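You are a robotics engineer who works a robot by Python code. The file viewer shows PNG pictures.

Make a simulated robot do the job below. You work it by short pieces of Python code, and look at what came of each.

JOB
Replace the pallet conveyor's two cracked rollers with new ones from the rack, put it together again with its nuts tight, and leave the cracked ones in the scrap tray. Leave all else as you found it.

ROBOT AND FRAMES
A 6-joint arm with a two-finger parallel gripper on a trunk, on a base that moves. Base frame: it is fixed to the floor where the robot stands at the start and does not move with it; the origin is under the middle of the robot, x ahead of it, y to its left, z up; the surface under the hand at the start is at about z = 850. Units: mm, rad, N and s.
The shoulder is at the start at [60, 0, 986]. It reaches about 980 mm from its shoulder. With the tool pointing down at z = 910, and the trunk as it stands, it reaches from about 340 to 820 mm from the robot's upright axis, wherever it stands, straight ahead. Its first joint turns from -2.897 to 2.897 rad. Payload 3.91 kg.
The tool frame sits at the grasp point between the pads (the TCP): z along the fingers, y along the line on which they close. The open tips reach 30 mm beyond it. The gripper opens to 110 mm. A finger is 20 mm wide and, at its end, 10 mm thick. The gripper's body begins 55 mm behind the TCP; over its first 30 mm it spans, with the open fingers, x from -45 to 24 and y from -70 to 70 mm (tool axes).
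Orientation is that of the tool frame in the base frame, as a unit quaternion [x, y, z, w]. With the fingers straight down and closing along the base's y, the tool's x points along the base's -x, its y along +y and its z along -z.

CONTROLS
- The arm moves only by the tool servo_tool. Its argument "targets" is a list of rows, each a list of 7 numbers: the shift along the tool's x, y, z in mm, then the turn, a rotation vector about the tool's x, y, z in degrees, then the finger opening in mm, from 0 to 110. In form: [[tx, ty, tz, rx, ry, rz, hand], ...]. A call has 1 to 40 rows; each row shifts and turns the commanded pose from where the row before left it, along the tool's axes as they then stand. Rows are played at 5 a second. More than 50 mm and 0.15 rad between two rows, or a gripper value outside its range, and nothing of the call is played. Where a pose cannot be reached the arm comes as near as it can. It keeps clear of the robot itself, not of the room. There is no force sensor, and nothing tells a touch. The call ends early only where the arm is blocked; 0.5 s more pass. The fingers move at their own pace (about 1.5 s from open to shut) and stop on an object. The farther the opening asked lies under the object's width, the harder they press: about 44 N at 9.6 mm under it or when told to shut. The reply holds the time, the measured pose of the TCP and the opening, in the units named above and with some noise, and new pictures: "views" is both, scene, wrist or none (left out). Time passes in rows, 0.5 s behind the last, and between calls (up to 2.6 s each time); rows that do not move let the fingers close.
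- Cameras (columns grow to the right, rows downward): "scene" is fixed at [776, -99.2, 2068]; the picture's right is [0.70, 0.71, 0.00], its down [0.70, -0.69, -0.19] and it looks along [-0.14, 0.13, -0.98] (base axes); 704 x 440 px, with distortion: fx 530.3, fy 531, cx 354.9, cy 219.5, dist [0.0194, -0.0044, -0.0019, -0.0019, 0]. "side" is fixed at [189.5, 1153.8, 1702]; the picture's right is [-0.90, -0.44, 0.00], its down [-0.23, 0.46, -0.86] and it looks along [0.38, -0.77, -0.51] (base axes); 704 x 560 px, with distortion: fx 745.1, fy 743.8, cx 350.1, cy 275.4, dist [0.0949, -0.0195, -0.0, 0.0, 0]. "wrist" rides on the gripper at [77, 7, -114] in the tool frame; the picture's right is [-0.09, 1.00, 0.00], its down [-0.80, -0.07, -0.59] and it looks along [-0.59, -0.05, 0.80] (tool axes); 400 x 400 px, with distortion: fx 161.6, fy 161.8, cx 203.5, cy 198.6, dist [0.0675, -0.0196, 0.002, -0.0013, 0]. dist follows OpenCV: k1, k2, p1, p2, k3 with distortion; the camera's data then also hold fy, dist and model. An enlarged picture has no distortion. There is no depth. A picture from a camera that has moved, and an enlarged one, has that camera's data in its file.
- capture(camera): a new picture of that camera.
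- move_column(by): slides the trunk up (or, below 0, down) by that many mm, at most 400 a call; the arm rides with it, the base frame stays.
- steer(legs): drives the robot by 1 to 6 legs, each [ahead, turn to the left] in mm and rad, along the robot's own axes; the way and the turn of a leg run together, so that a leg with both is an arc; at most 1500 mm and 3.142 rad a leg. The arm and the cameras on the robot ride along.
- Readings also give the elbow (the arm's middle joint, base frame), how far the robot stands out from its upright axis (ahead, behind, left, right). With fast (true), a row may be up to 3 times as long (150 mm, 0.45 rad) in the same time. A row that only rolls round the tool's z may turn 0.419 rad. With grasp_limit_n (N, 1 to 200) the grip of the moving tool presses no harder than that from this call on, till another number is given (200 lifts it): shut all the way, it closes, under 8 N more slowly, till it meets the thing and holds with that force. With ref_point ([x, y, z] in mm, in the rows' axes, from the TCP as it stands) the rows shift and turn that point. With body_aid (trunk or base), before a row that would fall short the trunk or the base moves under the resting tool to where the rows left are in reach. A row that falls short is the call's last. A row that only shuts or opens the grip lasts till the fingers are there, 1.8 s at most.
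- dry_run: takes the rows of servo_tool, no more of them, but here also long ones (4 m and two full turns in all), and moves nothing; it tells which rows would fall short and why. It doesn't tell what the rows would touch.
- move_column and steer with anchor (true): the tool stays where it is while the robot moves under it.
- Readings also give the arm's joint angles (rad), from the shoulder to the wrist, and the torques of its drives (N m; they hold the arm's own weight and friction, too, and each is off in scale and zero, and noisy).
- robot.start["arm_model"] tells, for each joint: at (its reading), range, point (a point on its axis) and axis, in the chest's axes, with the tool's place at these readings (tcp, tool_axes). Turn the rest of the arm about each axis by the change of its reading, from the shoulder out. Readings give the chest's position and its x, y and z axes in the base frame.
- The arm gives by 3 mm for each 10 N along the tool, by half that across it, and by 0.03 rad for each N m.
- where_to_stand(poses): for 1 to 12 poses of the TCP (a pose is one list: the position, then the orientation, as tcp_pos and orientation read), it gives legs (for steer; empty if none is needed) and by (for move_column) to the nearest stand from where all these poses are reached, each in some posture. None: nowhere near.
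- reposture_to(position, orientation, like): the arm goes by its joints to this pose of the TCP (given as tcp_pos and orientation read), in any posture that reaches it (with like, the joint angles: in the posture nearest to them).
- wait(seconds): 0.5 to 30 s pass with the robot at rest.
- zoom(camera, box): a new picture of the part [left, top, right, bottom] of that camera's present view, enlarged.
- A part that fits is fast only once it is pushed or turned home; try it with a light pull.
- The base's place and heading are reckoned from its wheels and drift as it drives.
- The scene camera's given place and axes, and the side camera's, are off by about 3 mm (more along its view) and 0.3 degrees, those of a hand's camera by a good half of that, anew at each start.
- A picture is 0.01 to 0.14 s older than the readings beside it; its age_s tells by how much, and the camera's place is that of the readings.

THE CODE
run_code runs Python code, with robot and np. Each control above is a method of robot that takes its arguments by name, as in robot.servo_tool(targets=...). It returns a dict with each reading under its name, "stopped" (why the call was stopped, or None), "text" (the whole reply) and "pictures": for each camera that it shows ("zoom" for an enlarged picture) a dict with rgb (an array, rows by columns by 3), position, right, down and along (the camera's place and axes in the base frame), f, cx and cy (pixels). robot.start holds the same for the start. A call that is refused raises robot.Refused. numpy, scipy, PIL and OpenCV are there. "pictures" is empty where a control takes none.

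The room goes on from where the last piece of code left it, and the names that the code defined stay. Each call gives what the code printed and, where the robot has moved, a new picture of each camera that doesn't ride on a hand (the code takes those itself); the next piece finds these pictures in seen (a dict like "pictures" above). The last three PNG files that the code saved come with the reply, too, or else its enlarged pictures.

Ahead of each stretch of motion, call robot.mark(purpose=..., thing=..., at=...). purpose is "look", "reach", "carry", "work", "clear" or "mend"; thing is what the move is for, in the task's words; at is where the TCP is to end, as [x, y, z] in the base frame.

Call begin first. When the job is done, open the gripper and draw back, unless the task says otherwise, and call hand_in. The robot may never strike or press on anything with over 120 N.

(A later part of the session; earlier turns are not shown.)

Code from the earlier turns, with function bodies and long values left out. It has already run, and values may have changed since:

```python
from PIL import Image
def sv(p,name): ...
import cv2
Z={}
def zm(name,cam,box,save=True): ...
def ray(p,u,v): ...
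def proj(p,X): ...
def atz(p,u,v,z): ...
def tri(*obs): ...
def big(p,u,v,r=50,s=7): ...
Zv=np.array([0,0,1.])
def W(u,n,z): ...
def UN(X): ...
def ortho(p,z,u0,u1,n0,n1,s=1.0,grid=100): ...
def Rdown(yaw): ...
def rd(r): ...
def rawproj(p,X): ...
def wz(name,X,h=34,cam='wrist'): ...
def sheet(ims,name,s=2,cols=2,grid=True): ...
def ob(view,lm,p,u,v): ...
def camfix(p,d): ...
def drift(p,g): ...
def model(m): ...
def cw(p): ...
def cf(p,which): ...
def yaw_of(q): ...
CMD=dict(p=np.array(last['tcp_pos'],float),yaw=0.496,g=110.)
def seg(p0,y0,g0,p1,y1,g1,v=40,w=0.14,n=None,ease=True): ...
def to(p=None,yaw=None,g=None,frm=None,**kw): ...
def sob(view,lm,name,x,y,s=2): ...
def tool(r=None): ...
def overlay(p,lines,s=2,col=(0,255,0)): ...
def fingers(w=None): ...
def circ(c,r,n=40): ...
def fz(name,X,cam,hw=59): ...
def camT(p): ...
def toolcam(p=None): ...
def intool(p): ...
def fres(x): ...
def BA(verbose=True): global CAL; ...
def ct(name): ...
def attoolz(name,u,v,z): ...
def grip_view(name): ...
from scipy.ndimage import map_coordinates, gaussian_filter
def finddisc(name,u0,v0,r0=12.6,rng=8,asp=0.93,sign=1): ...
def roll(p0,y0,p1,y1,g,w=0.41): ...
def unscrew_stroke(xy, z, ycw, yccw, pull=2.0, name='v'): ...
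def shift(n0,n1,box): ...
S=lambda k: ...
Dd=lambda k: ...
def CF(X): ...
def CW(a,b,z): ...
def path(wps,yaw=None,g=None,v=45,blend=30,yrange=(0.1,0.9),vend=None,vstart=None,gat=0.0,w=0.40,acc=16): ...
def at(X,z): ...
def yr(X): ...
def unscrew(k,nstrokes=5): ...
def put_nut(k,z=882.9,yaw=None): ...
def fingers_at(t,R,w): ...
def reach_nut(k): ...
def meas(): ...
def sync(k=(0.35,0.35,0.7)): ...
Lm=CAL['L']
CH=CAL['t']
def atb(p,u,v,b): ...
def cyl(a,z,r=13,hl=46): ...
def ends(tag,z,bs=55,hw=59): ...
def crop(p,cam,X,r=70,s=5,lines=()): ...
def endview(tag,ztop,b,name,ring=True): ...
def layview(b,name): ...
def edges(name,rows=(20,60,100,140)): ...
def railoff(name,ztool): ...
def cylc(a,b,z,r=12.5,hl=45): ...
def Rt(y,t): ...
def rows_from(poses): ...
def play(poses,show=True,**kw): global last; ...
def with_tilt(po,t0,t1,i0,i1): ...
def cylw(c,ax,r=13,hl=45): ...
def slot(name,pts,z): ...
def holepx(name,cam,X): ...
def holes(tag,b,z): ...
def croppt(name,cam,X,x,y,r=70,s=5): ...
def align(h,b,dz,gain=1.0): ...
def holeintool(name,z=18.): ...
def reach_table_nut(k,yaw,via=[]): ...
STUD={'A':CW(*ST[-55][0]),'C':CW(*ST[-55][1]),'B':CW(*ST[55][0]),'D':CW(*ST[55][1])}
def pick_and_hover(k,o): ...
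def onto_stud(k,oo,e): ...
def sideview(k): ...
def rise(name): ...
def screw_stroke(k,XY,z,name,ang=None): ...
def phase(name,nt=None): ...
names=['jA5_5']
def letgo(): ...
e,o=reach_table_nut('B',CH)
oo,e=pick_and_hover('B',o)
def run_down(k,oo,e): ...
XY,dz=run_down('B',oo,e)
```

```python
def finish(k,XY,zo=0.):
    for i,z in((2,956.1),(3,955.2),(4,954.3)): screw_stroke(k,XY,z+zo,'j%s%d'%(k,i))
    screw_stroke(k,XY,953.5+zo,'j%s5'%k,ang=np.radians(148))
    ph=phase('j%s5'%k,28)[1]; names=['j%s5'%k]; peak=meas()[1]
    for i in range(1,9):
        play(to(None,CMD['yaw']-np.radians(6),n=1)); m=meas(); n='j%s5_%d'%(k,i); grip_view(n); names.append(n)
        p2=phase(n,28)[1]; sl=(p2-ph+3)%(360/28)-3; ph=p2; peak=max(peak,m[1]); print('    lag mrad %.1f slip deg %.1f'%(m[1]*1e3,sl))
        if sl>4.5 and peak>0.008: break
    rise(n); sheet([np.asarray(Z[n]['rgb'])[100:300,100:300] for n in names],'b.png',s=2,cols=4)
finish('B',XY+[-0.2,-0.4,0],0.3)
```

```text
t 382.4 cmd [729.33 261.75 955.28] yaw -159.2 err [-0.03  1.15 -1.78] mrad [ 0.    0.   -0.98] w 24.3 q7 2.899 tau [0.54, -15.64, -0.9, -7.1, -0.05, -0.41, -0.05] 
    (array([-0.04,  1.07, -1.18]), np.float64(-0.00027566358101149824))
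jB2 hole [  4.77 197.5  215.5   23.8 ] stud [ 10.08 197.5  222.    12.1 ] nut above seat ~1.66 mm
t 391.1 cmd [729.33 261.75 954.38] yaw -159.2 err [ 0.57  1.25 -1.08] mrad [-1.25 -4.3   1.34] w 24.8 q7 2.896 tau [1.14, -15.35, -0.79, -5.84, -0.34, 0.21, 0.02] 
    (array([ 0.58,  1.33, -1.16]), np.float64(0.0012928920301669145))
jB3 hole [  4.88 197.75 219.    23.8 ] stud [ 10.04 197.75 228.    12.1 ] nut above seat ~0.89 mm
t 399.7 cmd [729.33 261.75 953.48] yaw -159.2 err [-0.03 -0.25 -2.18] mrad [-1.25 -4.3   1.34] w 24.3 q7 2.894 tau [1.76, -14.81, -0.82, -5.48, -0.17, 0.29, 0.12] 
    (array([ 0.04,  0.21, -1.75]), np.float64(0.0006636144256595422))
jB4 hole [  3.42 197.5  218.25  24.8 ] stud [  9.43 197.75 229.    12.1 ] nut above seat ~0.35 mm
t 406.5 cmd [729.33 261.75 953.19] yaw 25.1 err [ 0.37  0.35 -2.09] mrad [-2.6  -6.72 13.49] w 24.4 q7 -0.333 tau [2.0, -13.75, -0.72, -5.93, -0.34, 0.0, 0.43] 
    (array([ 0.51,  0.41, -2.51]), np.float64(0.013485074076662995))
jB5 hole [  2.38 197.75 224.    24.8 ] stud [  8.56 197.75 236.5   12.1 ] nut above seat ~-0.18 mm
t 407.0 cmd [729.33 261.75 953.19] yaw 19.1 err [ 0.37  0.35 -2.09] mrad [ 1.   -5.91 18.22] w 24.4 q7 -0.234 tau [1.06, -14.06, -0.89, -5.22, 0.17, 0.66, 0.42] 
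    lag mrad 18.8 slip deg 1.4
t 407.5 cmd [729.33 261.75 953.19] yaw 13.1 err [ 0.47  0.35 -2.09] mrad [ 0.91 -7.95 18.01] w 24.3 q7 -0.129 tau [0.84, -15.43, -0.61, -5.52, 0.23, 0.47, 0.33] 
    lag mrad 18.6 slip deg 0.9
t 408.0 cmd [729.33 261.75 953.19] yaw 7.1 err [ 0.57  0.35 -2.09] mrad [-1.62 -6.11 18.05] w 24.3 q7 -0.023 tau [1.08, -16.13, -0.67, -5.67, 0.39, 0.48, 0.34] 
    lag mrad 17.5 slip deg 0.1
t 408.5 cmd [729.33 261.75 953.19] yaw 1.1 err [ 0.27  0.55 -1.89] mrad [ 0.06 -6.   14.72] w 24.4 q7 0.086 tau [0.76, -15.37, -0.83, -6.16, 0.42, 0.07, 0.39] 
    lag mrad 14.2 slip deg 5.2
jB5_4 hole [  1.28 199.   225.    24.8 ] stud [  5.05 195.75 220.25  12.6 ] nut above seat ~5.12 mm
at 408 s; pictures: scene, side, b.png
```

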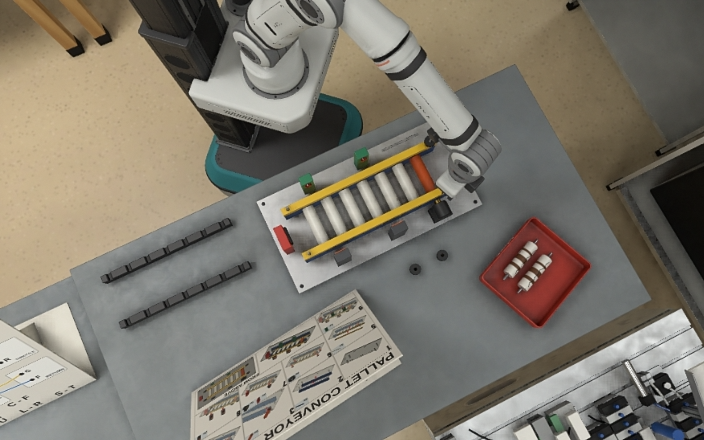

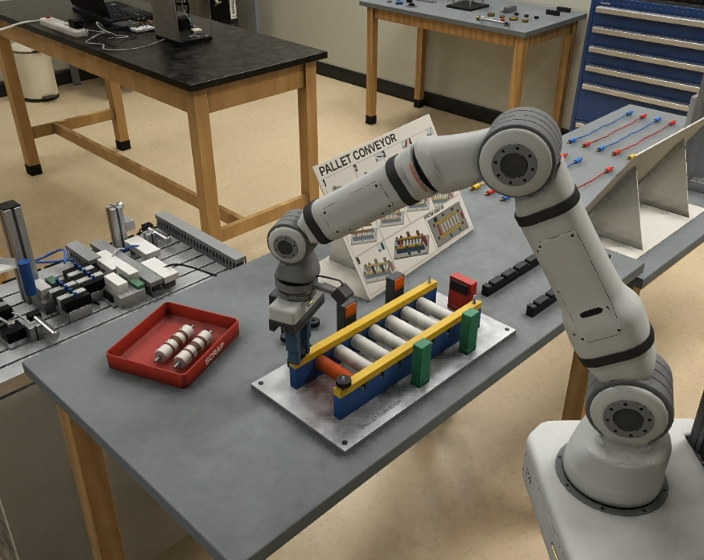

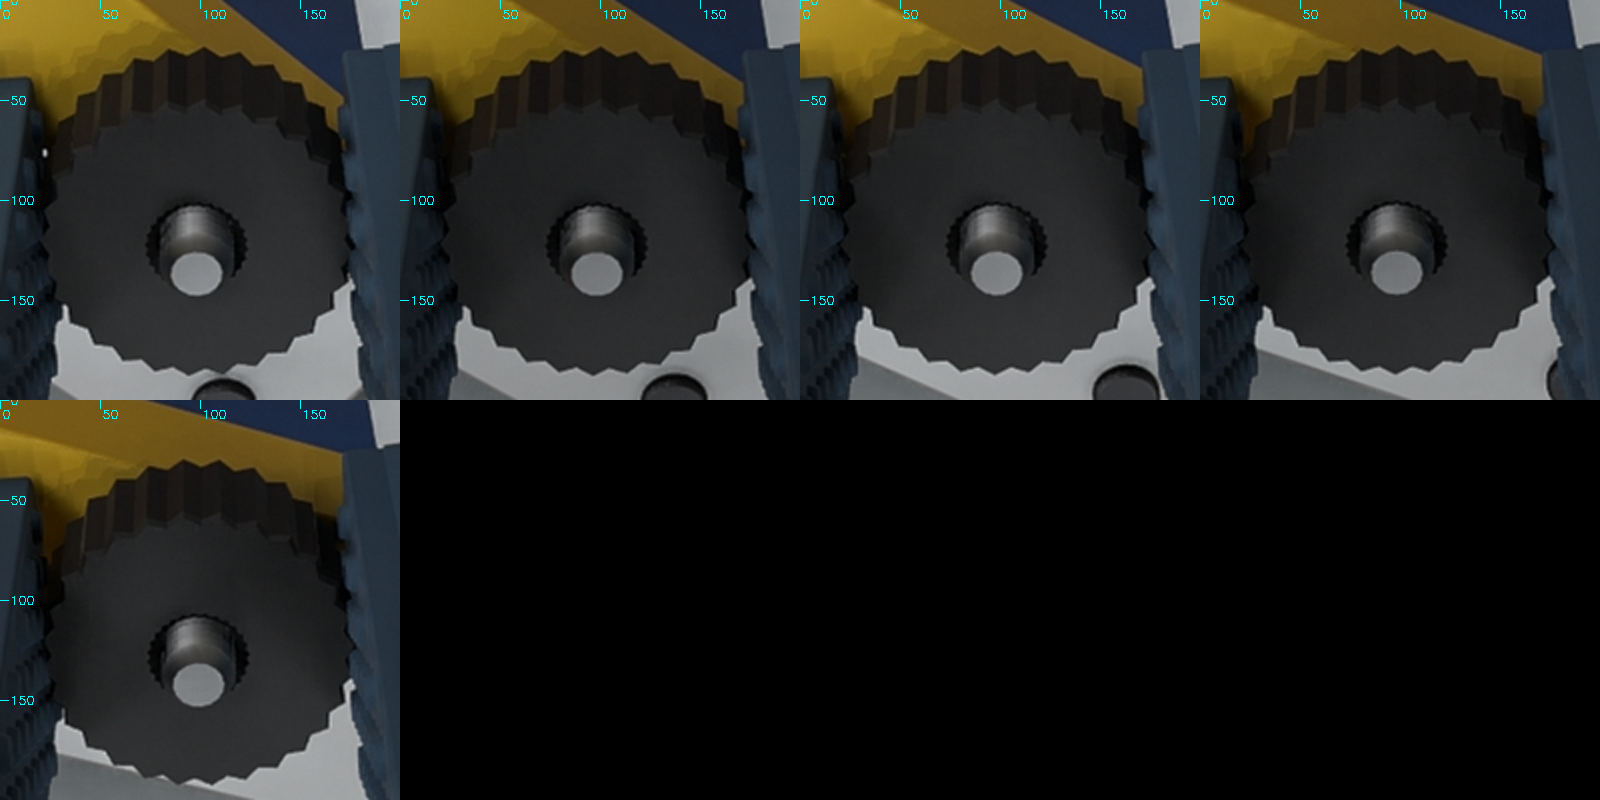

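```python
def rise(name):
    h=finddisc(name,198,219,r0=24.3,rng=14,sign=-1,asp=0.97); s=finddisc(name,h[1],h[2]+6,12.1,8,sign=0)
    print(name,'hole',h,'stud',s,'nut above seat ~%.2f mm'%((11.9-(s[2]-h[2]))/3.25)); return h,s
letgo(); grip_view('eB'); rise('eB')
e,o=reach_table_nut('C',np.radians(12))
assert np.hypot(o[0],o[1])<4
oo,e=pick_and_hover('C',o)
sheet([Z['eB'],Z['tC'],Z['gC'],Z['hC']],'b.png',s=1,cols=4); Image.fromarray(sideview('B')).save('a.png')
```

```text
t 409.3 cmd [729.33 261.75 953.19] yaw 1.1 err [ 0.27  0.65 -1.89] mrad [-1.92 -8.02  0.72] w 38.2 q7 0.098 tau [0.46, -14.85, -0.85, -6.81, -0.03, -0.1, 0.06] 
eB hole [  2.48 198.   230.25  24.8 ] stud [  8.03 198.5  242.25  12.1 ] nut above seat ~-0.03 mm
t 412.0 cmd [824.3 145.3 882.6] yaw 12.0 err [-0.4  0.3 -1.2] mrad [-1.57 -4.19  3.04] w 40.4 q7 -0.305 tau [0.23, -20.6, -0.71, -6.82, 0.04, -0.13, 0.0] 
[-0.46  0.36 -2.32]
[  3.38 199.75 220.5   23.8 ] [-0.31  0.31 16.98]
t 412.7 cmd [824.3 145.3 882.6] yaw 12.0 err [-0.2  0.3 -1.4] mrad [-1.57 -4.19  3.04] w 24.7 q7 -0.304 tau [0.16, -20.31, -0.56, -6.47, 0.04, -0.07, -0.01] 
nut in hand [  3.25 197.5  220.5   23.8 ] [-0.2  -0.04 16.84]
t 416.9 cmd [ 511.87  -32.65 1006.  ] yaw 128.7 err [ 0.43 -1.05 -3.3 ] mrad [-1.73 -3.61  6.13] w 24.7 q7 -2.911 tau [0.03, -8.4, -0.88, -7.03, -0.03, -0.19, 0.04] 
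[ 0.98 -1.19 -3.08]
at 417 s; pictures: scene, side, b.png, a.png
```

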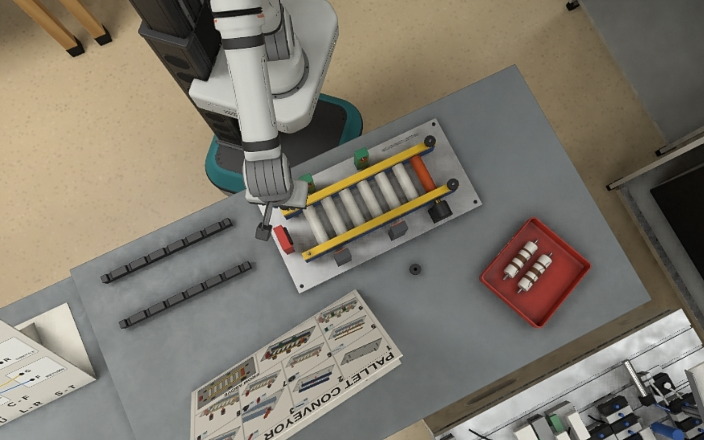

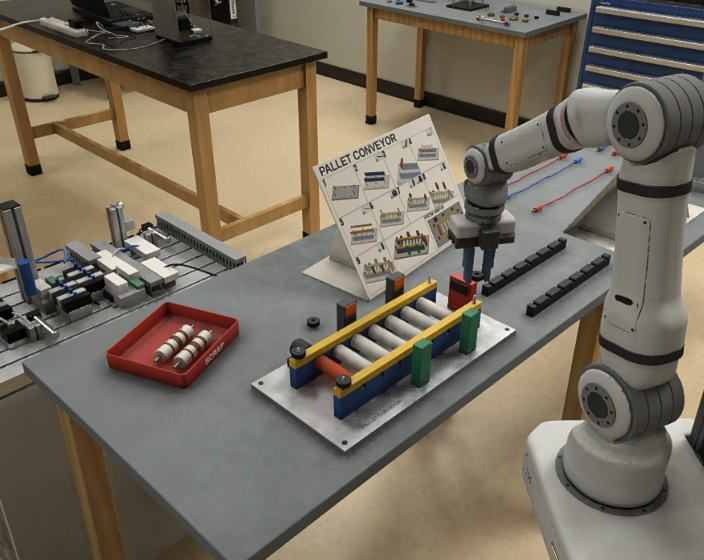

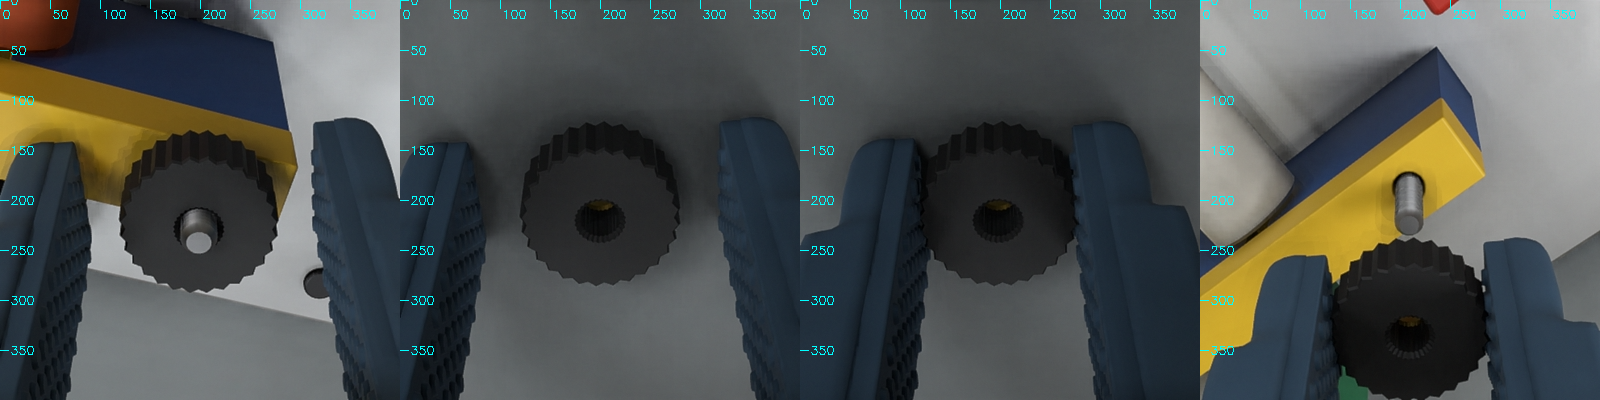

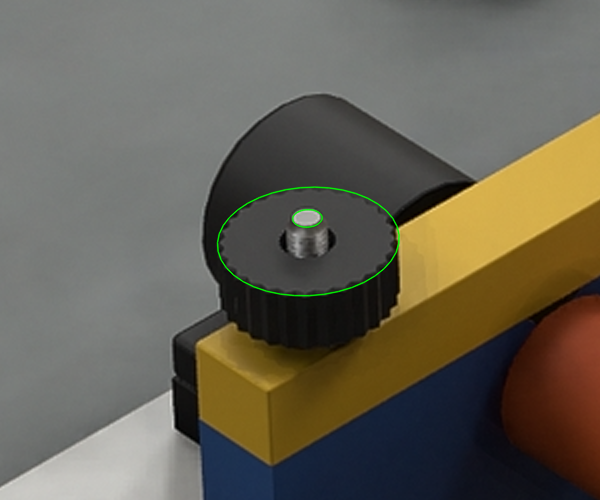

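```python
CMD['p']=CMD['p']+[0,0,-2.8]; e=e+[0,0,2.8]
XY,dz=run_down('C',oo,e); print(XY,dz)
sheet([Z['iC'],Z['jC1']],'b.png'); Image.fromarray(sideview('C')).save('a.png')
```

```text
stud [  4.24 207.92 225.83  10.3 ] [-2.19 -0.29 64.01]
t 418.3 cmd [510.82 -30.93 967.  ] yaw 128.7 err [-0.92 -0.47  0.3 ] mrad [-2.6  -5.41  3.46] w 24.7 q7 -2.908 tau [0.88, -7.32, -0.93, -5.38, 0.17, 0.02, -0.03] 
[-0.95 -1.36  0.65]
t 422.7 cmd [511.63 -31.38 953.21] yaw -203.6 err [-0.63 -1.72  1.09] mrad [ 0.41  1.96 -1.05] w 24.7 q7 2.896 tau [-0.23, -7.48, -0.72, -5.12, 0.48, -0.32, 0.03] 
    (array([-0.19, -1.39,  1.13]), np.float64(-0.00038602556795375165))
jC1 hole [  2.6  198.   219.25  23.8 ] stud [  5.07 197.75 222.75  12.1 ] nut above seat ~2.58 mm
[511.63 -31.38   0.  ] -1.6902279178836714
at 423 s; pictures: scene, side, b.png, a.png
```

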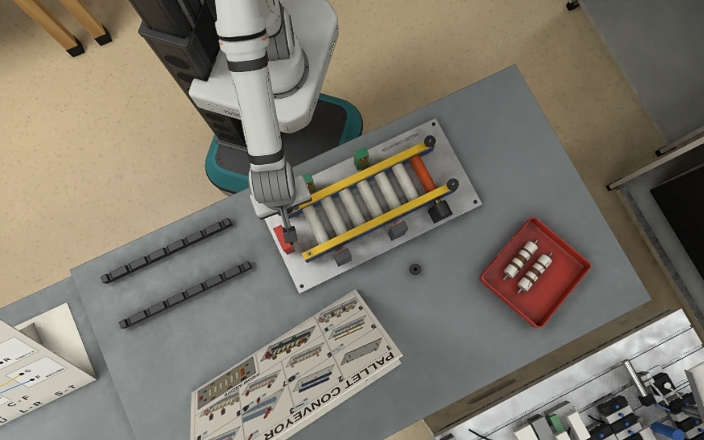

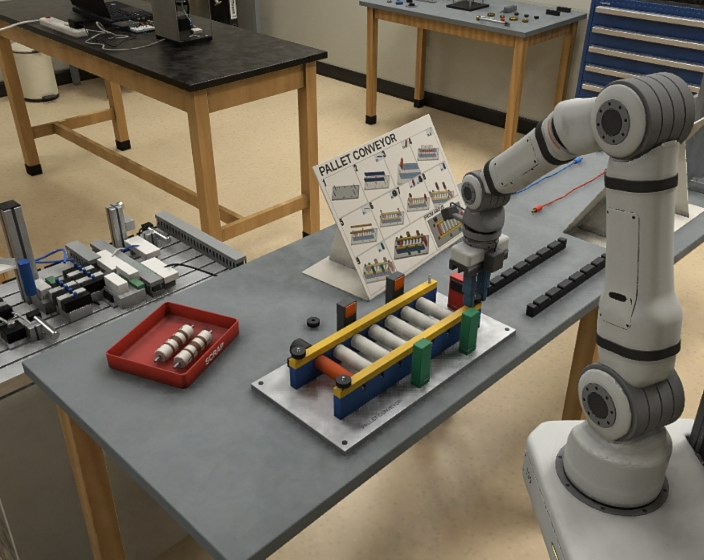

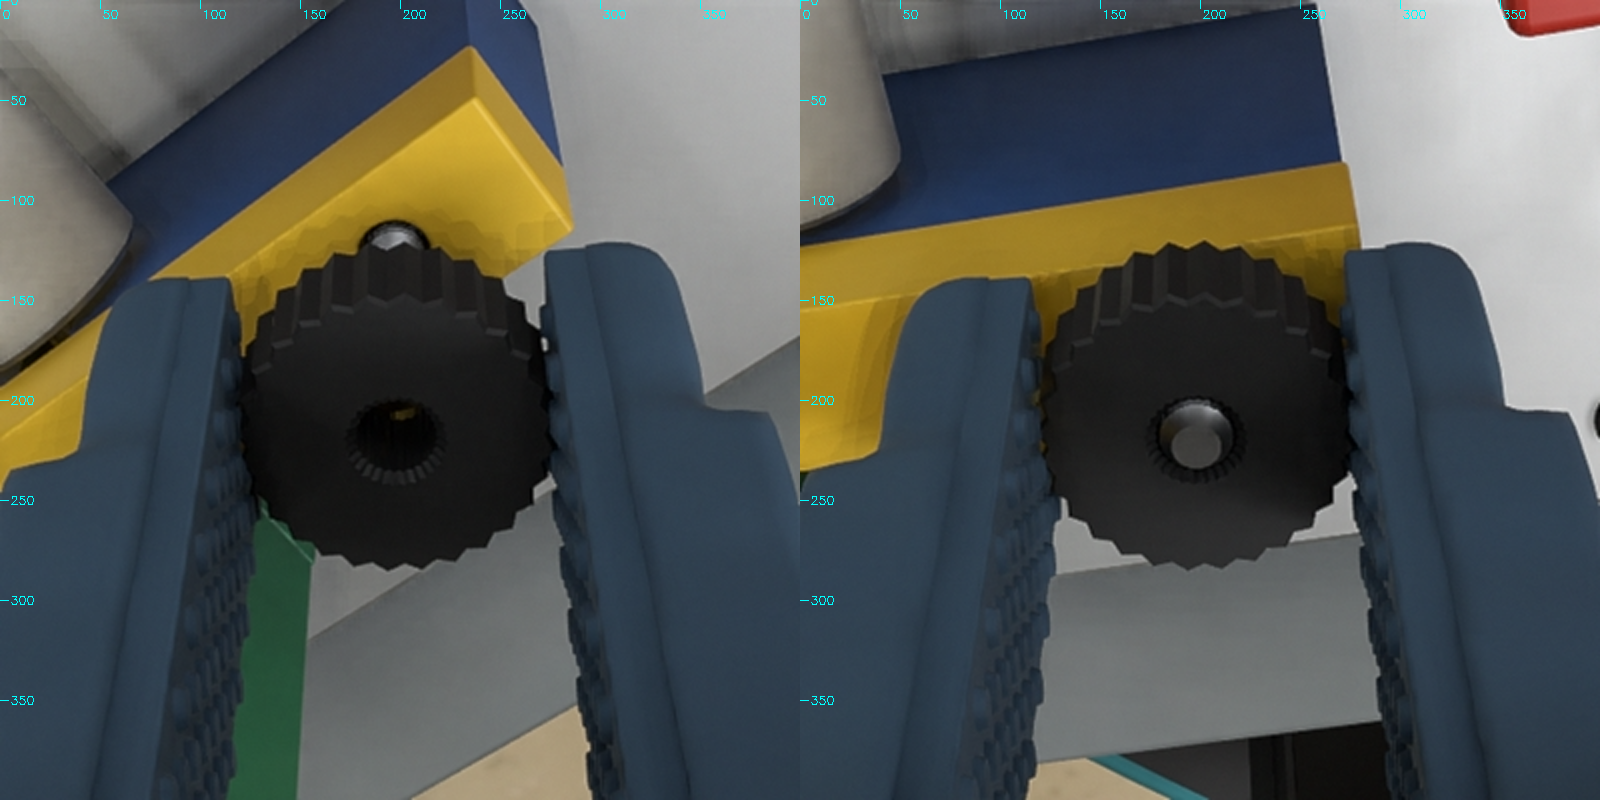

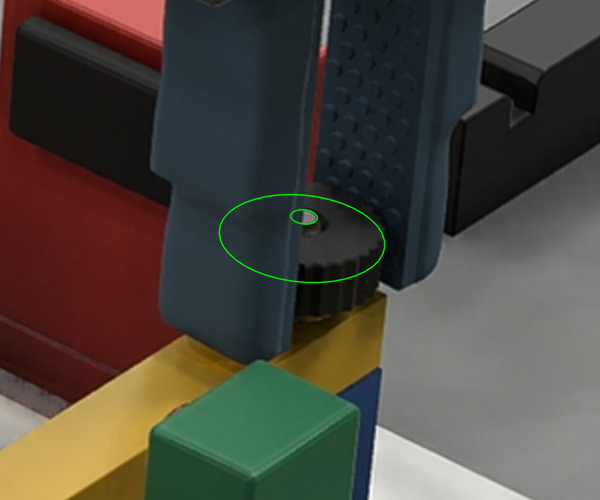

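```python
def finish(k,XY,zo=0.):
    for i,z in((2,956.1),(3,955.2),(4,954.3)):
        screw_stroke(k,XY,z+zo,'j%s%d'%(k,i)); ez=meas()[0][2]; zo=0.4*zo+0.6*float(np.clip(-ez,-1,3))
    screw_stroke(k,XY,953.5+zo,'j%s5'%k,ang=np.radians(158))
    ph=phase('j%s5'%k,28)[1]; names=['j%s5'%k]; peak=meas()[1]
    for i in range(1,9):
        play(to(None,CMD['yaw']-np.radians(6),n=1)); m=meas(); n='j%s5_%d'%(k,i); grip_view(n); names.append(n)
        p2=phase(n,28)[1]; sl=(p2-ph+3)%(360/28)-3; ph=p2; peak=max(peak,m[1]); print('    lag mrad %.1f slip deg %.1f'%(m[1]*1e3,sl))
        if sl>4.5 and peak>0.008: break
    rise(n); sheet([np.asarray(Z[n]['rgb'])[100:300,100:300] for n in names],'b.png',s=2,cols=4)
finish('C',XY,0.)
```

```text
t 431.1 cmd [511.63 -31.38 954.98] yaw -203.6 err [-0.53 -1.72 -0.58] mrad [-4.32 -1.14 -3.01] w 24.5 q7 2.904 tau [-0.33, -7.91, -0.5, -5.94, 0.84, 0.01, -0.05] 
    (array([-0.28, -0.9 , -0.68]), np.float64(-0.003568019779881304))
jC2 hole [  2.86 197.75 217.    23.8 ] stud [  4.64 198.   223.75  12.1 ] nut above seat ~1.58 mm
t 439.4 cmd [511.63 -31.38 954.48] yaw -203.6 err [-0.93 -1.72 -1.88] mrad [-5.87  1.23 -1.05] w 24.3 q7 2.904 tau [-0.88, -8.42, -0.76, -6.02, 0.98, 0.61, -0.15] 
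    (array([ 0.63, -0.92, -1.88]), np.float64(-0.0005028164628297915))
jC3 hole [  2.92 198.25 221.    23.8 ] stud [  4.3  198.25 230.5   12.1 ] nut above seat ~0.74 mm
t 447.7 cmd [511.63 -31.38 954.47] yaw -203.6 err [-0.63 -2.12 -2.37] mrad [0.41 1.96 2.87] w 24.4 q7 2.896 tau [0.35, -9.73, -0.67, -6.18, 0.16, -0.27, -0.04] 
    (array([-0.45, -1.61, -2.86]), np.float64(0.001503389266461319))
jC4 hole [  2.3  198.   221.75  24.8 ] stud [  4.23 198.   232.75  12.1 ] nut above seat ~0.28 mm
t 454.3 cmd [511.63 -31.38 955.09] yaw -29.3 err [-0.43 -0.62 -3.29] mrad [-4.88 -2.86  9.88] w 24.3 q7 -0.152 tau [0.06, -10.27, -0.86, -6.5, 0.59, 0.33, 0.4] 
    (array([-0.56, -0.23, -3.37]), np.float64(0.009258046083367555))
jC5 hole [  2.93 198.   228.    24.8 ] stud [  9.19 198.25 238.75  12.1 ] nut above seat ~0.35 mm
t 455.0 cmd [511.63 -31.38 955.09] yaw -35.3 err [-0.73 -1.02 -3.39] mrad [-8.83 -1.39 17.1 ] w 24.4 q7 -0.051 tau [0.18, -9.42, -0.6, -5.66, 0.57, 0.12, 0.53] 
    lag mrad 17.1 slip deg 5.5
jC5_1 hole [  2.85 197.75 223.25  24.8 ] stud [  8.87 197.75 234.75  12.1 ] nut above seat ~0.12 mm
at 455 s; pictures: scene, side, b.png
```

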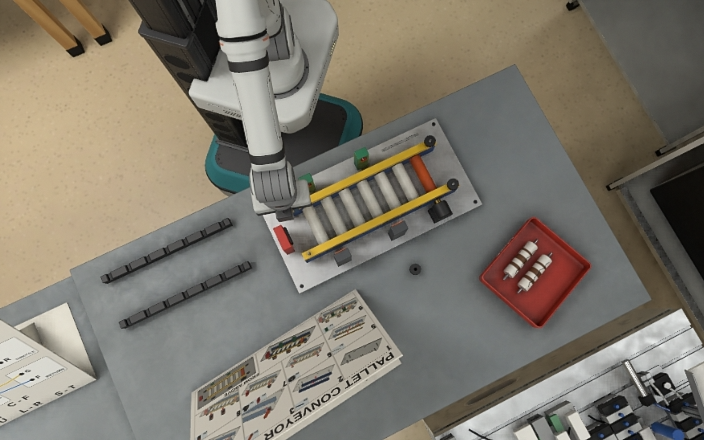

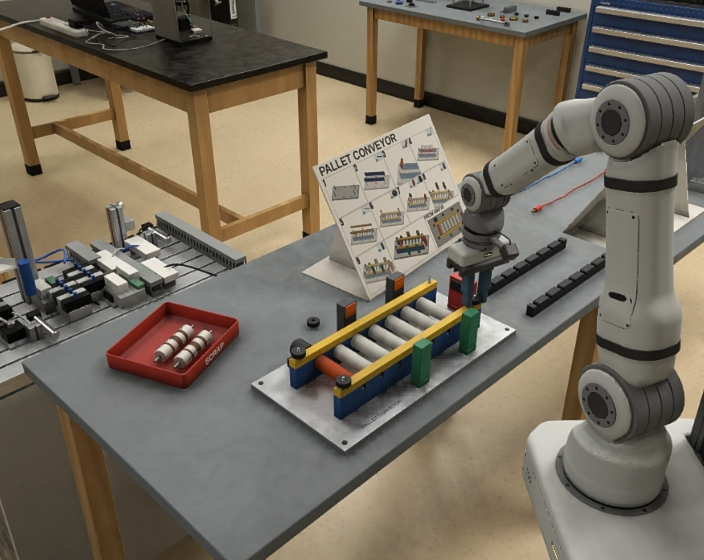

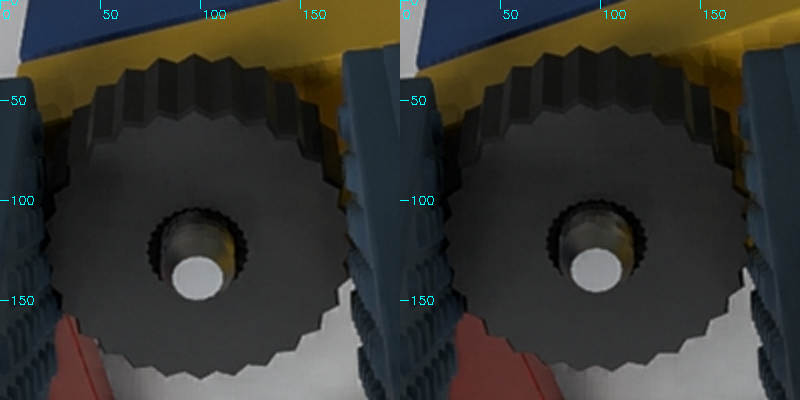

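```python
letgo(); grip_view('eC'); rise('eC'); m=meas()[0]; print(m)
CMD['p']=CMD['p']+m*np.array([0.5,0.5,0.9])
e,o=reach_table_nut('D',np.radians(0))
assert np.hypot(o[0],o[1])<4
oo,e=pick_and_hover('D',o)
sheet([Z['eC'],Z['tD'],Z['gD'],Z['hD']],'b.png',s=1,cols=4); Image.fromarray(sideview('C')).save('a.png')
```

```text
t 455.5 cmd [511.63 -31.38 955.09] yaw -35.3 err [-0.43 -0.82 -1.99] mrad [-5.03 -2.6   1.95] w 38.5 q7 -0.04 tau [-0.07, -9.11, -0.41, -6.57, -0.02, -0.02, 0.07] 
eC hole [  3.   196.5  229.25  24.8 ] stud [  8.94 196.5  240.    12.1 ] nut above seat ~0.35 mm
[-0.74 -0.28 -1.99]
t 458.9 cmd [802.6  79.4 882.6] yaw 0.0 err [ 0.6 -0.3 -0.8] mrad [4. 0. 2.] w 40.5 q7 -0.206 tau [0.45, -19.68, -0.58, -6.7, 0.09, -0.15, 0.06] 
[ 0.5  -0.14 -0.8 ]
[  3.52 196.   210.    23.8 ] [ 1.07 -0.17 18.04]
t 459.7 cmd [801.53  79.23 882.6 ] yaw 0.0 err [ 1.07 -0.13 -1.4 ] mrad [4. 0. 2.] w 24.5 q7 -0.206 tau [0.31, -19.56, -0.64, -6.96, 0.07, -0.04, 0.04] 
nut in hand [  2.99 197.75 217.    23.8 ] [-0.01  0.02 17.62]
t 464.3 cmd [ 615.79  -68.43 1006.  ] yaw 132.8 err [-0.59 -0.17 -2.6 ] mrad [-3.67  1.6   2.46] w 24.5 q7 -2.899 tau [0.46, -13.71, -1.01, -7.19, 0.0, -0.19, 0.07] 
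[-1.35  1.18 -2.79]
at 464 s; pictures: scene, side, b.png, a.png
```

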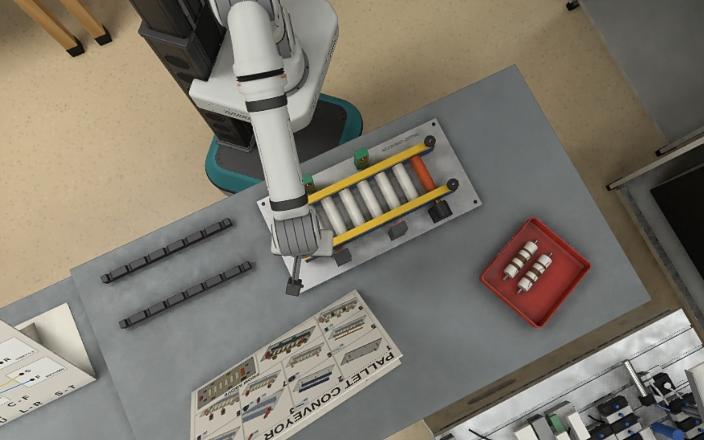

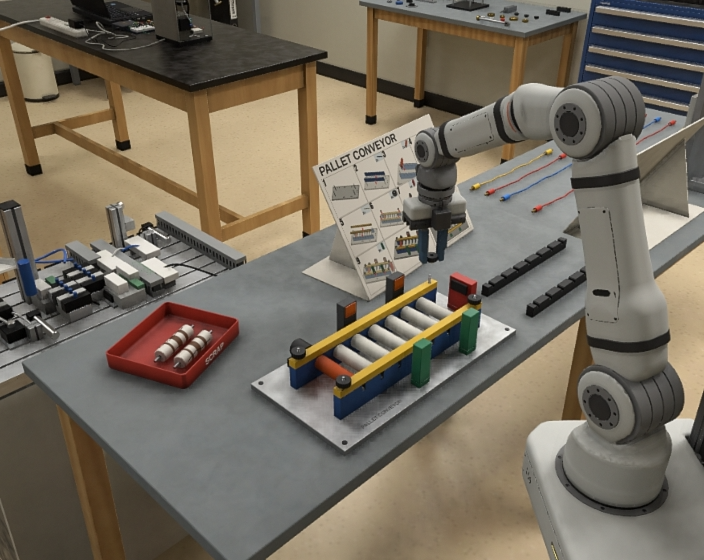

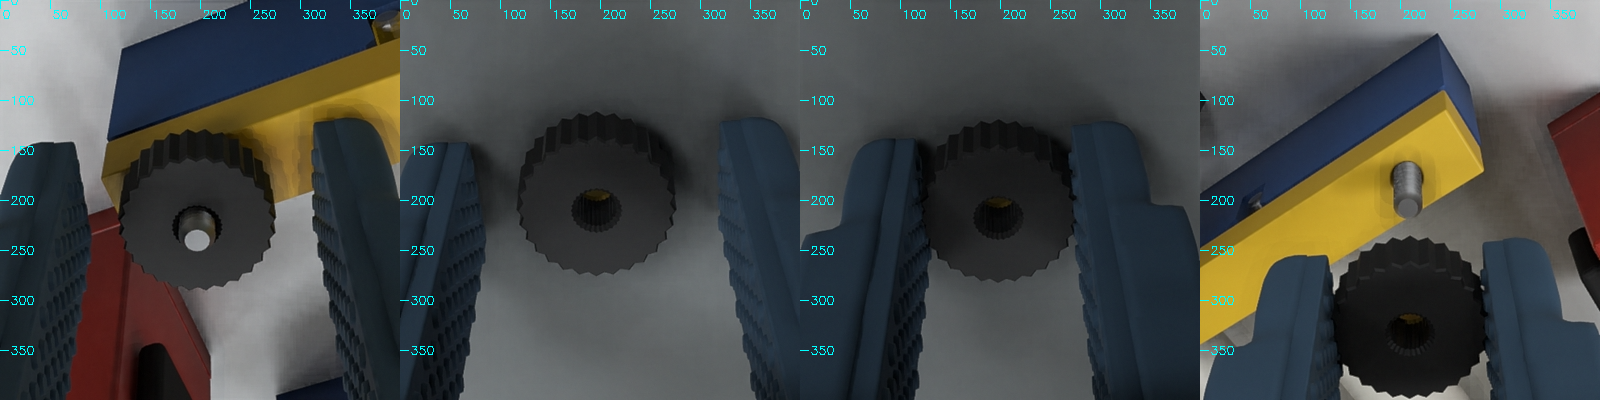

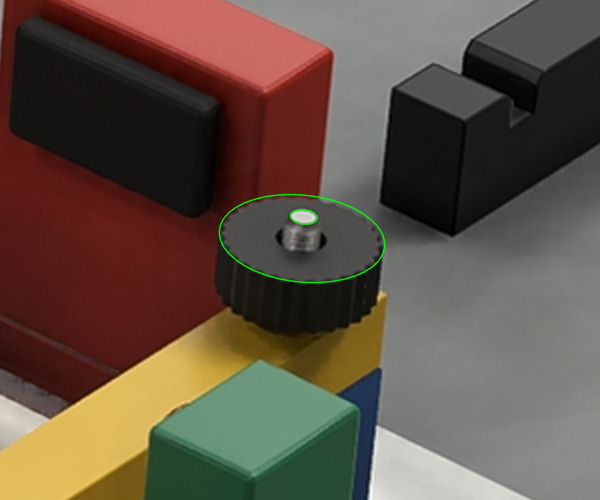

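```python
CMD['p']=CMD['p']+[0,0,-2.4]; e=e+[0,0,2.4]
zs=CMD['p'][2]+e[2]*0.7-939; u,v=proj(ct('hD'),[0,0,zs]); d=finddisc('hD',u,v,9.8,12,sign=0,asp=0.97); print(u,v,d,attoolz('hD',d[1],d[2],zs))
a=big(Z['hD'],207,200,50,8).copy(); cv2.circle(a,(int((d[1]-157)*8),int((d[2]-150)*8)),int(d[3]*8),(0,255,0),1); Image.fromarray(a).save('a.png')
```

```text
208.41558410294166 214.92039313034994 [  3.97 207.42 207.92   9.8 ] [ 1.51 -0.07 64.33]
at 464 s; pictures: a.png
```

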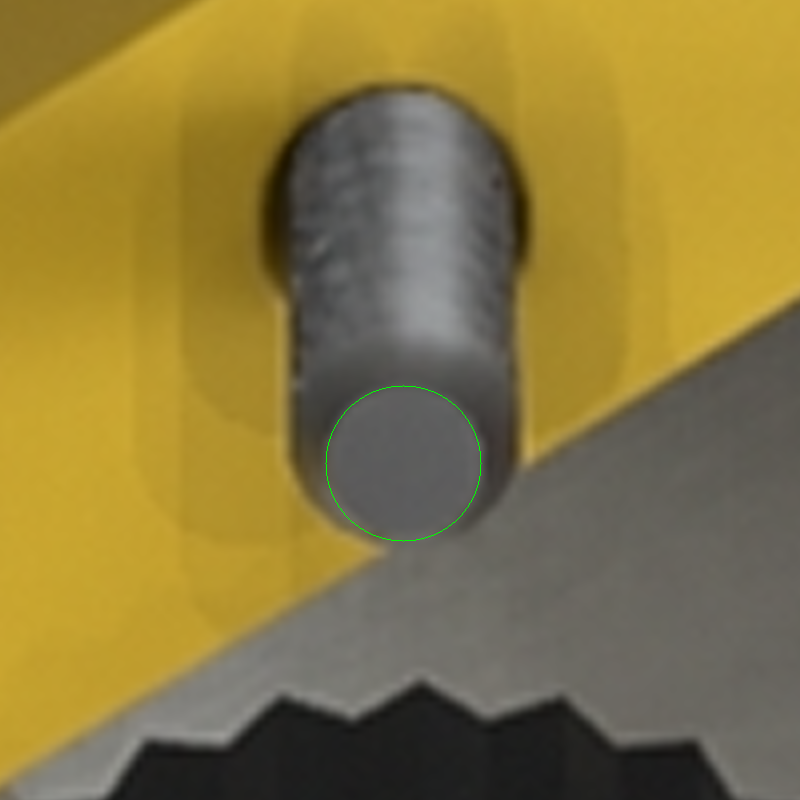

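```python
XY,dz=run_down('D',oo,e); print(XY,dz)
sheet([Z['iD'],Z['jD1']],'b.png'); Image.fromarray(sideview('D')).save('a.png')
```

```text
stud [  3.97 207.42 207.92   9.8 ] [ 1.51 -0.07 64.33]
t 465.7 cmd [616.89 -69.48 967.  ] yaw 132.8 err [0.11 0.08 3.1 ] mrad [-3.67  1.6  -0.18] w 24.5 q7 -2.899 tau [0.35, -12.64, -0.79, -6.72, -0.02, -0.52, 0.08] 
[0.27 0.12 2.48]
t 470.1 cmd [616.26 -68.99 953.08] yaw -199.5 err [-0.86 -0.11  3.02] mrad [0.   0.   2.55] w 24.4 q7 2.896 tau [0.84, -10.65, -0.54, -5.86, -0.03, -0.77, 0.09] 
    (array([0.16, 0.57, 2.41]), np.float64(0.0037888839792667994))
jD1 hole [  3.2 198.  217.   23.8] stud [  5.88 197.75 221.    12.1 ] nut above seat ~2.43 mm
[616.26 -68.99   0.  ] -1.817415694062415
at 470 s; pictures: scene, side, b.png, a.png
```

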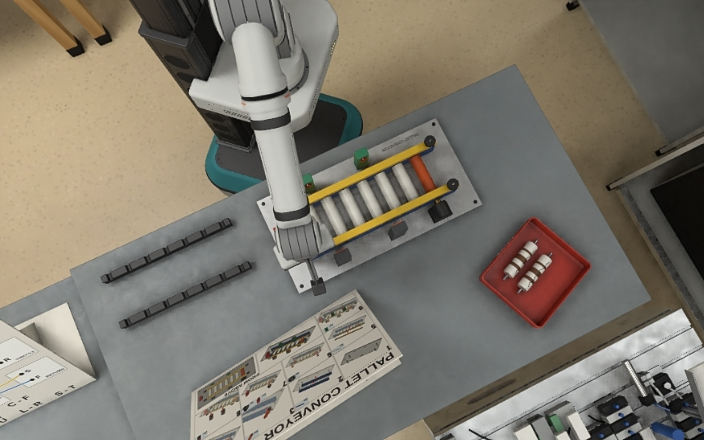

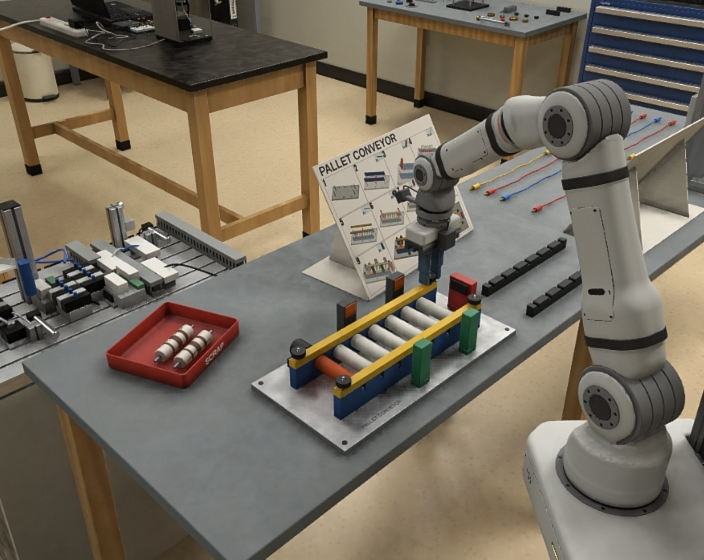

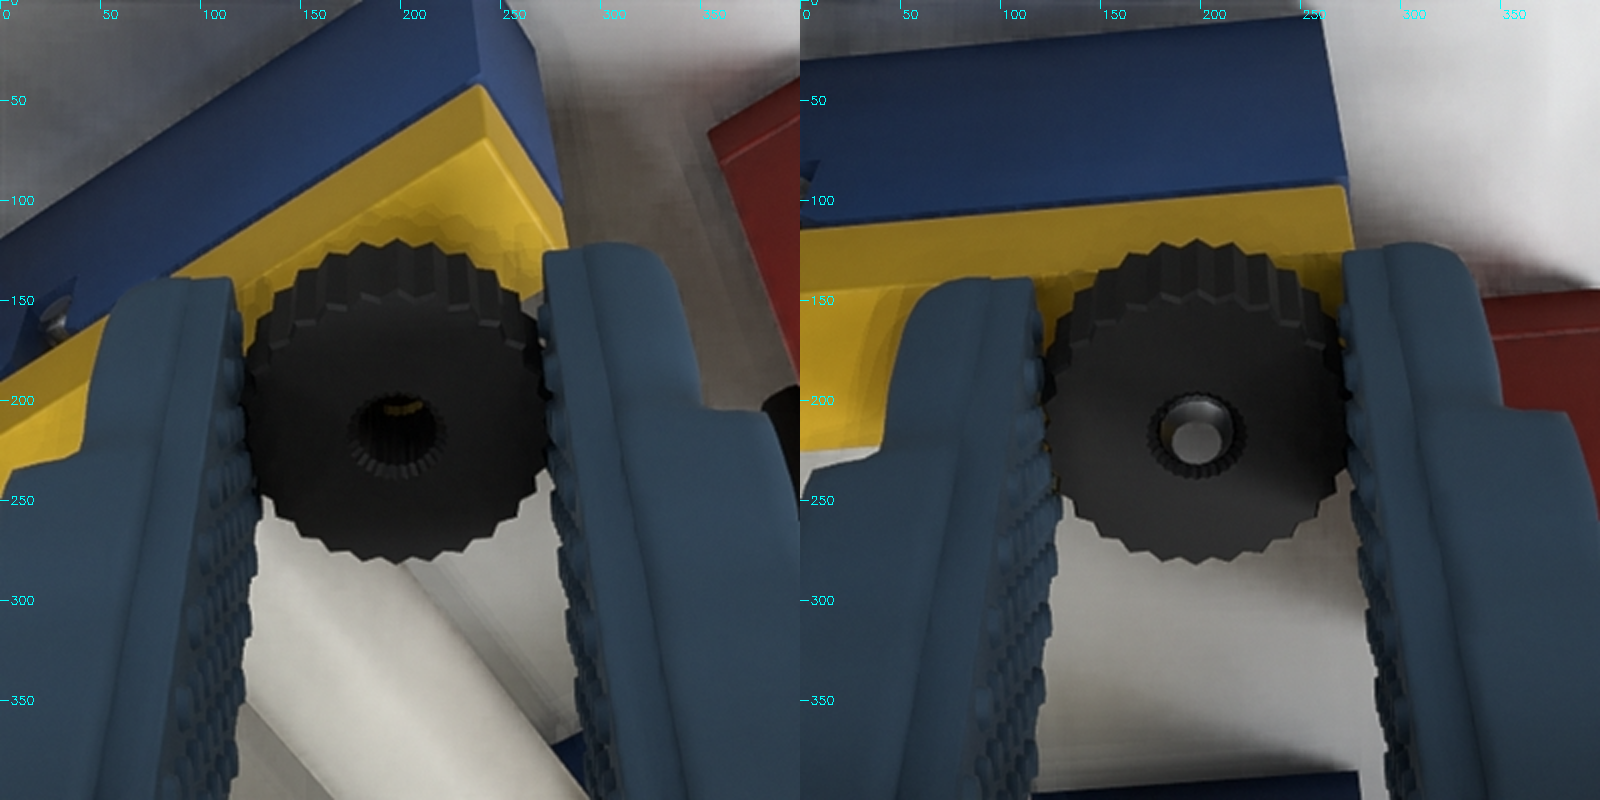

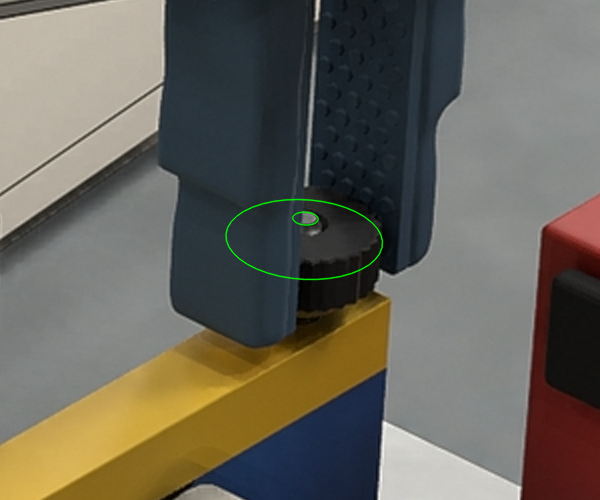

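```python
finish('D',XY+[-0.2,0.1,0],-0.8)
```

```text
t 478.5 cmd [616.06 -68.89 954.18] yaw -199.5 err [-0.16  0.89  0.02] mrad [ 1.29 -4.28  0.58] w 24.4 q7 2.894 tau [0.72, -14.09, -0.77, -6.7, 0.26, -0.03, -0.04] 
    (array([ 0.8 ,  0.97, -0.06]), np.float64(0.0006994058159710548))
jD2 hole [  3.43 198.25 224.75  23.8 ] stud [  5.59 198.25 231.25  12.1 ] nut above seat ~1.66 mm
t 486.8 cmd [616.06 -68.89 953.79] yaw -199.5 err [ 0.84 -0.01 -0.59] mrad [-0.68 -3.94 -1.73] w 24.8 q7 2.899 tau [1.62, -12.89, -0.62, -4.56, -0.14, 0.57, 0.0] 
    (array([ 1.63,  0.5 , -0.79]), np.float64(-0.0024989078845560897))
jD3 hole [  3.37 198.75 227.    23.8 ] stud [  5.1  198.75 236.25  12.1 ] nut above seat ~0.82 mm
t 495.4 cmd [616.06 -68.89 953.54] yaw -199.5 err [-0.86  0.19 -1.54] mrad [ 1.63 -2.31 -3.7 ] w 24.5 q7 2.899 tau [-1.0, -13.79, -0.79, -8.21, 0.21, -0.85, 0.05] 
    (array([-0.01,  0.57, -2.02]), np.float64(-0.0030439717988333115))
jD4 hole [  2.52 198.   223.25  24.8 ] stud [  4.71 198.25 233.75  12.1 ] nut above seat ~0.43 mm
t 502.3 cmd [616.06 -68.89 954.22] yaw -25.2 err [-0.46 -0.01 -1.72] mrad [-1.31 -5.86 18.23] w 24.5 q7 -0.164 tau [0.79, -12.92, -0.65, -5.95, 0.61, -0.03, 0.38] 
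    (array([-0.58,  0.23, -1.79]), np.float64(0.01771617892508992))
jD5 hole [  2.63 197.75 215.75  24.8 ] stud [  7.98 197.5  227.    12.1 ] nut above seat ~0.20 mm
t 502.9 cmd [616.06 -68.89 954.22] yaw -31.2 err [-0.36 -0.11 -1.72] mrad [-1.61 -5.78 13.79] w 24.6 q7 -0.058 tau [0.66, -13.48, -0.7, -6.58, 0.43, -0.04, 0.43] 
    lag mrad 14.4 slip deg 4.8
jD5_1 hole [  2.56 197.5  215.25  24.8 ] stud [  8.2  197.5  226.75  12.1 ] nut above seat ~0.12 mm
at 503 s; pictures: scene, side, b.png
```

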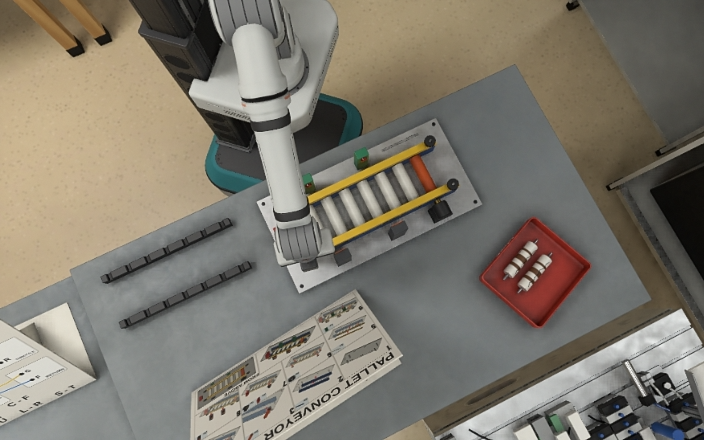

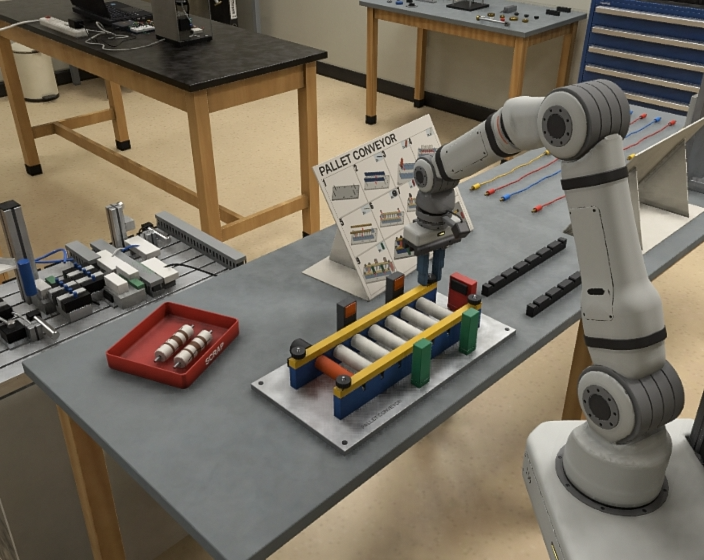

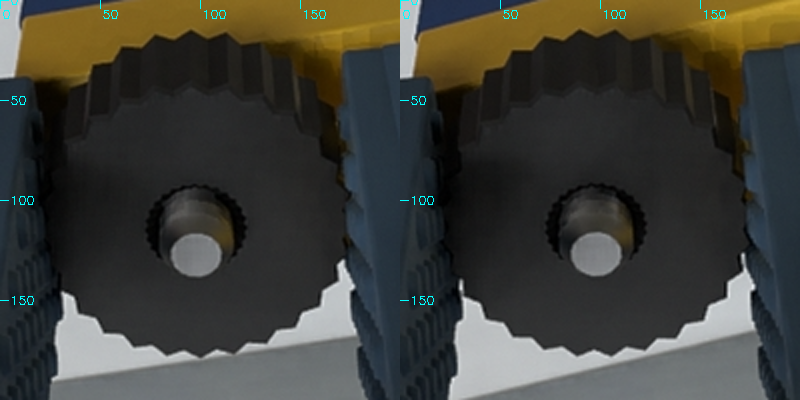

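```python
END=CW(-200,-20,1075)
robot.mark(purpose='clear',thing='nut',at=END.tolist())
play([(CMD['p'].copy(),CMD['yaw'],38.)]); grip_view('eD'); rise('eD')
play(path([at(CMD['p'],1020),END],g=110,gat=45,vstart=(12,12),blend=30))
zm('d1n','side',[275,325,395,425],False); zm('d2n','side',[395,260,512,360],False)
T=[];
for k,o,n in(('A','d1','d1n'),('B','d1','d1n'),('C','d2','d2n'),('D','d2','d2n')):
    u,v=proj(Dd(o),Lm[k]-Zv*9); u,v=int(u),int(v)
    T.append(np.vstack([big(Z[o],u,v,50,4),big(Z[n],u,v,50,4)]))
    # vertical shift of the nut's top face (hole rim, front half) and of the stud tip
    res=[]
    for X,(hw,hh) in((Lm[k],(9,6)),(Lm[k]-Zv*4.3,(20,9))):
        uu,vv=np.round(proj(Dd(o),X)).astype(int)
        a=np.asarray(Z[o]['rgb']).astype(np.float32).mean(2); b=np.asarray(Z[n]['rgb']).astype(np.float32).mean(2)
        yy,xx=np.mgrid[vv-(hh if hw==9 else 1):vv+hh+3,uu-hw:uu+hw+1]; best=[]
        for dy in np.arange(-1.5,1.51,0.05):
            best.append((np.corrcoef(a[yy,xx].ravel(),map_coordinates(b,[yy+dy,xx],order=3).ravel())[0,1],dy))
        res.append(max(best))
    print(k,'stud',res[0],'nut top (px, + is lower; 2.8 px/mm)',res[1])
Image.fromarray(np.hstack(T)).save('a.png')
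zm('fin1','side',[250,250,520,460],False); zm('fin2','scene',[90,110,610,345],False)
Image.fromarray(cv2.resize(np.asarray(Z['fin1']['rgb']),None,fx=1.6,fy=1.6,interpolation=cv2.INTER_CUBIC)).save('b.png'); Image.fromarray(cv2.resize(np.asarray(Z['fin2']['rgb']),None,fx=2,fy=2,interpolation=cv2.INTER_CUBIC)).save('c.png')
```

```text
t 503.8 cmd [616.06 -68.89 954.22] yaw -31.2 err [-0.36 -0.11 -2.02] mrad [-1.61 -5.78 -0.77] w 38.2 q7 -0.042 tau [0.37, -13.74, -0.77, -7.09, -0.01, -0.06, 0.02] 
eD hole [  2.62 197.   216.    24.8 ] stud [  7.91 197.25 227.25  12.1 ] nut above seat ~0.20 mm
t 505.6 cmd [ 536.79  -67.85 1075.  ] yaw -31.2 err [ 2.01 -1.55 -1.5 ] mrad [ 3.32 -3.   -2.69] w 110.0 q7 -0.145 tau [0.34, -9.42, -0.7, -8.11, 0.02, 0.02, 0.09] 
A stud (np.float64(0.9974869206099964), np.float64(1.3322676295501878e-15)) nut top (px, + is lower; 2.8 px/mm) (np.float64(0.9763372957235088), np.float64(0.10000000000000142))
B stud (np.float64(0.9869818405010297), np.float64(1.3322676295501878e-15)) nut top (px, + is lower; 2.8 px/mm) (np.float64(0.9362570366430096), np.float64(1.3322676295501878e-15))
C stud (np.float64(0.9963034351058834), np.float64(1.3322676295501878e-15)) nut top (px, + is lower; 2.8 px/mm) (np.float64(0.9536259740685795), np.float64(0.05000000000000138))
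D stud (np.float64(0.9970609908280824), np.float64(1.3322676295501878e-15)) nut top (px, + is lower; 2.8 px/mm) (np.float64(0.945931830633586), np.float64(0.05000000000000138))
at 506 s; pictures: scene, side, a.png, b.png, c.png
```

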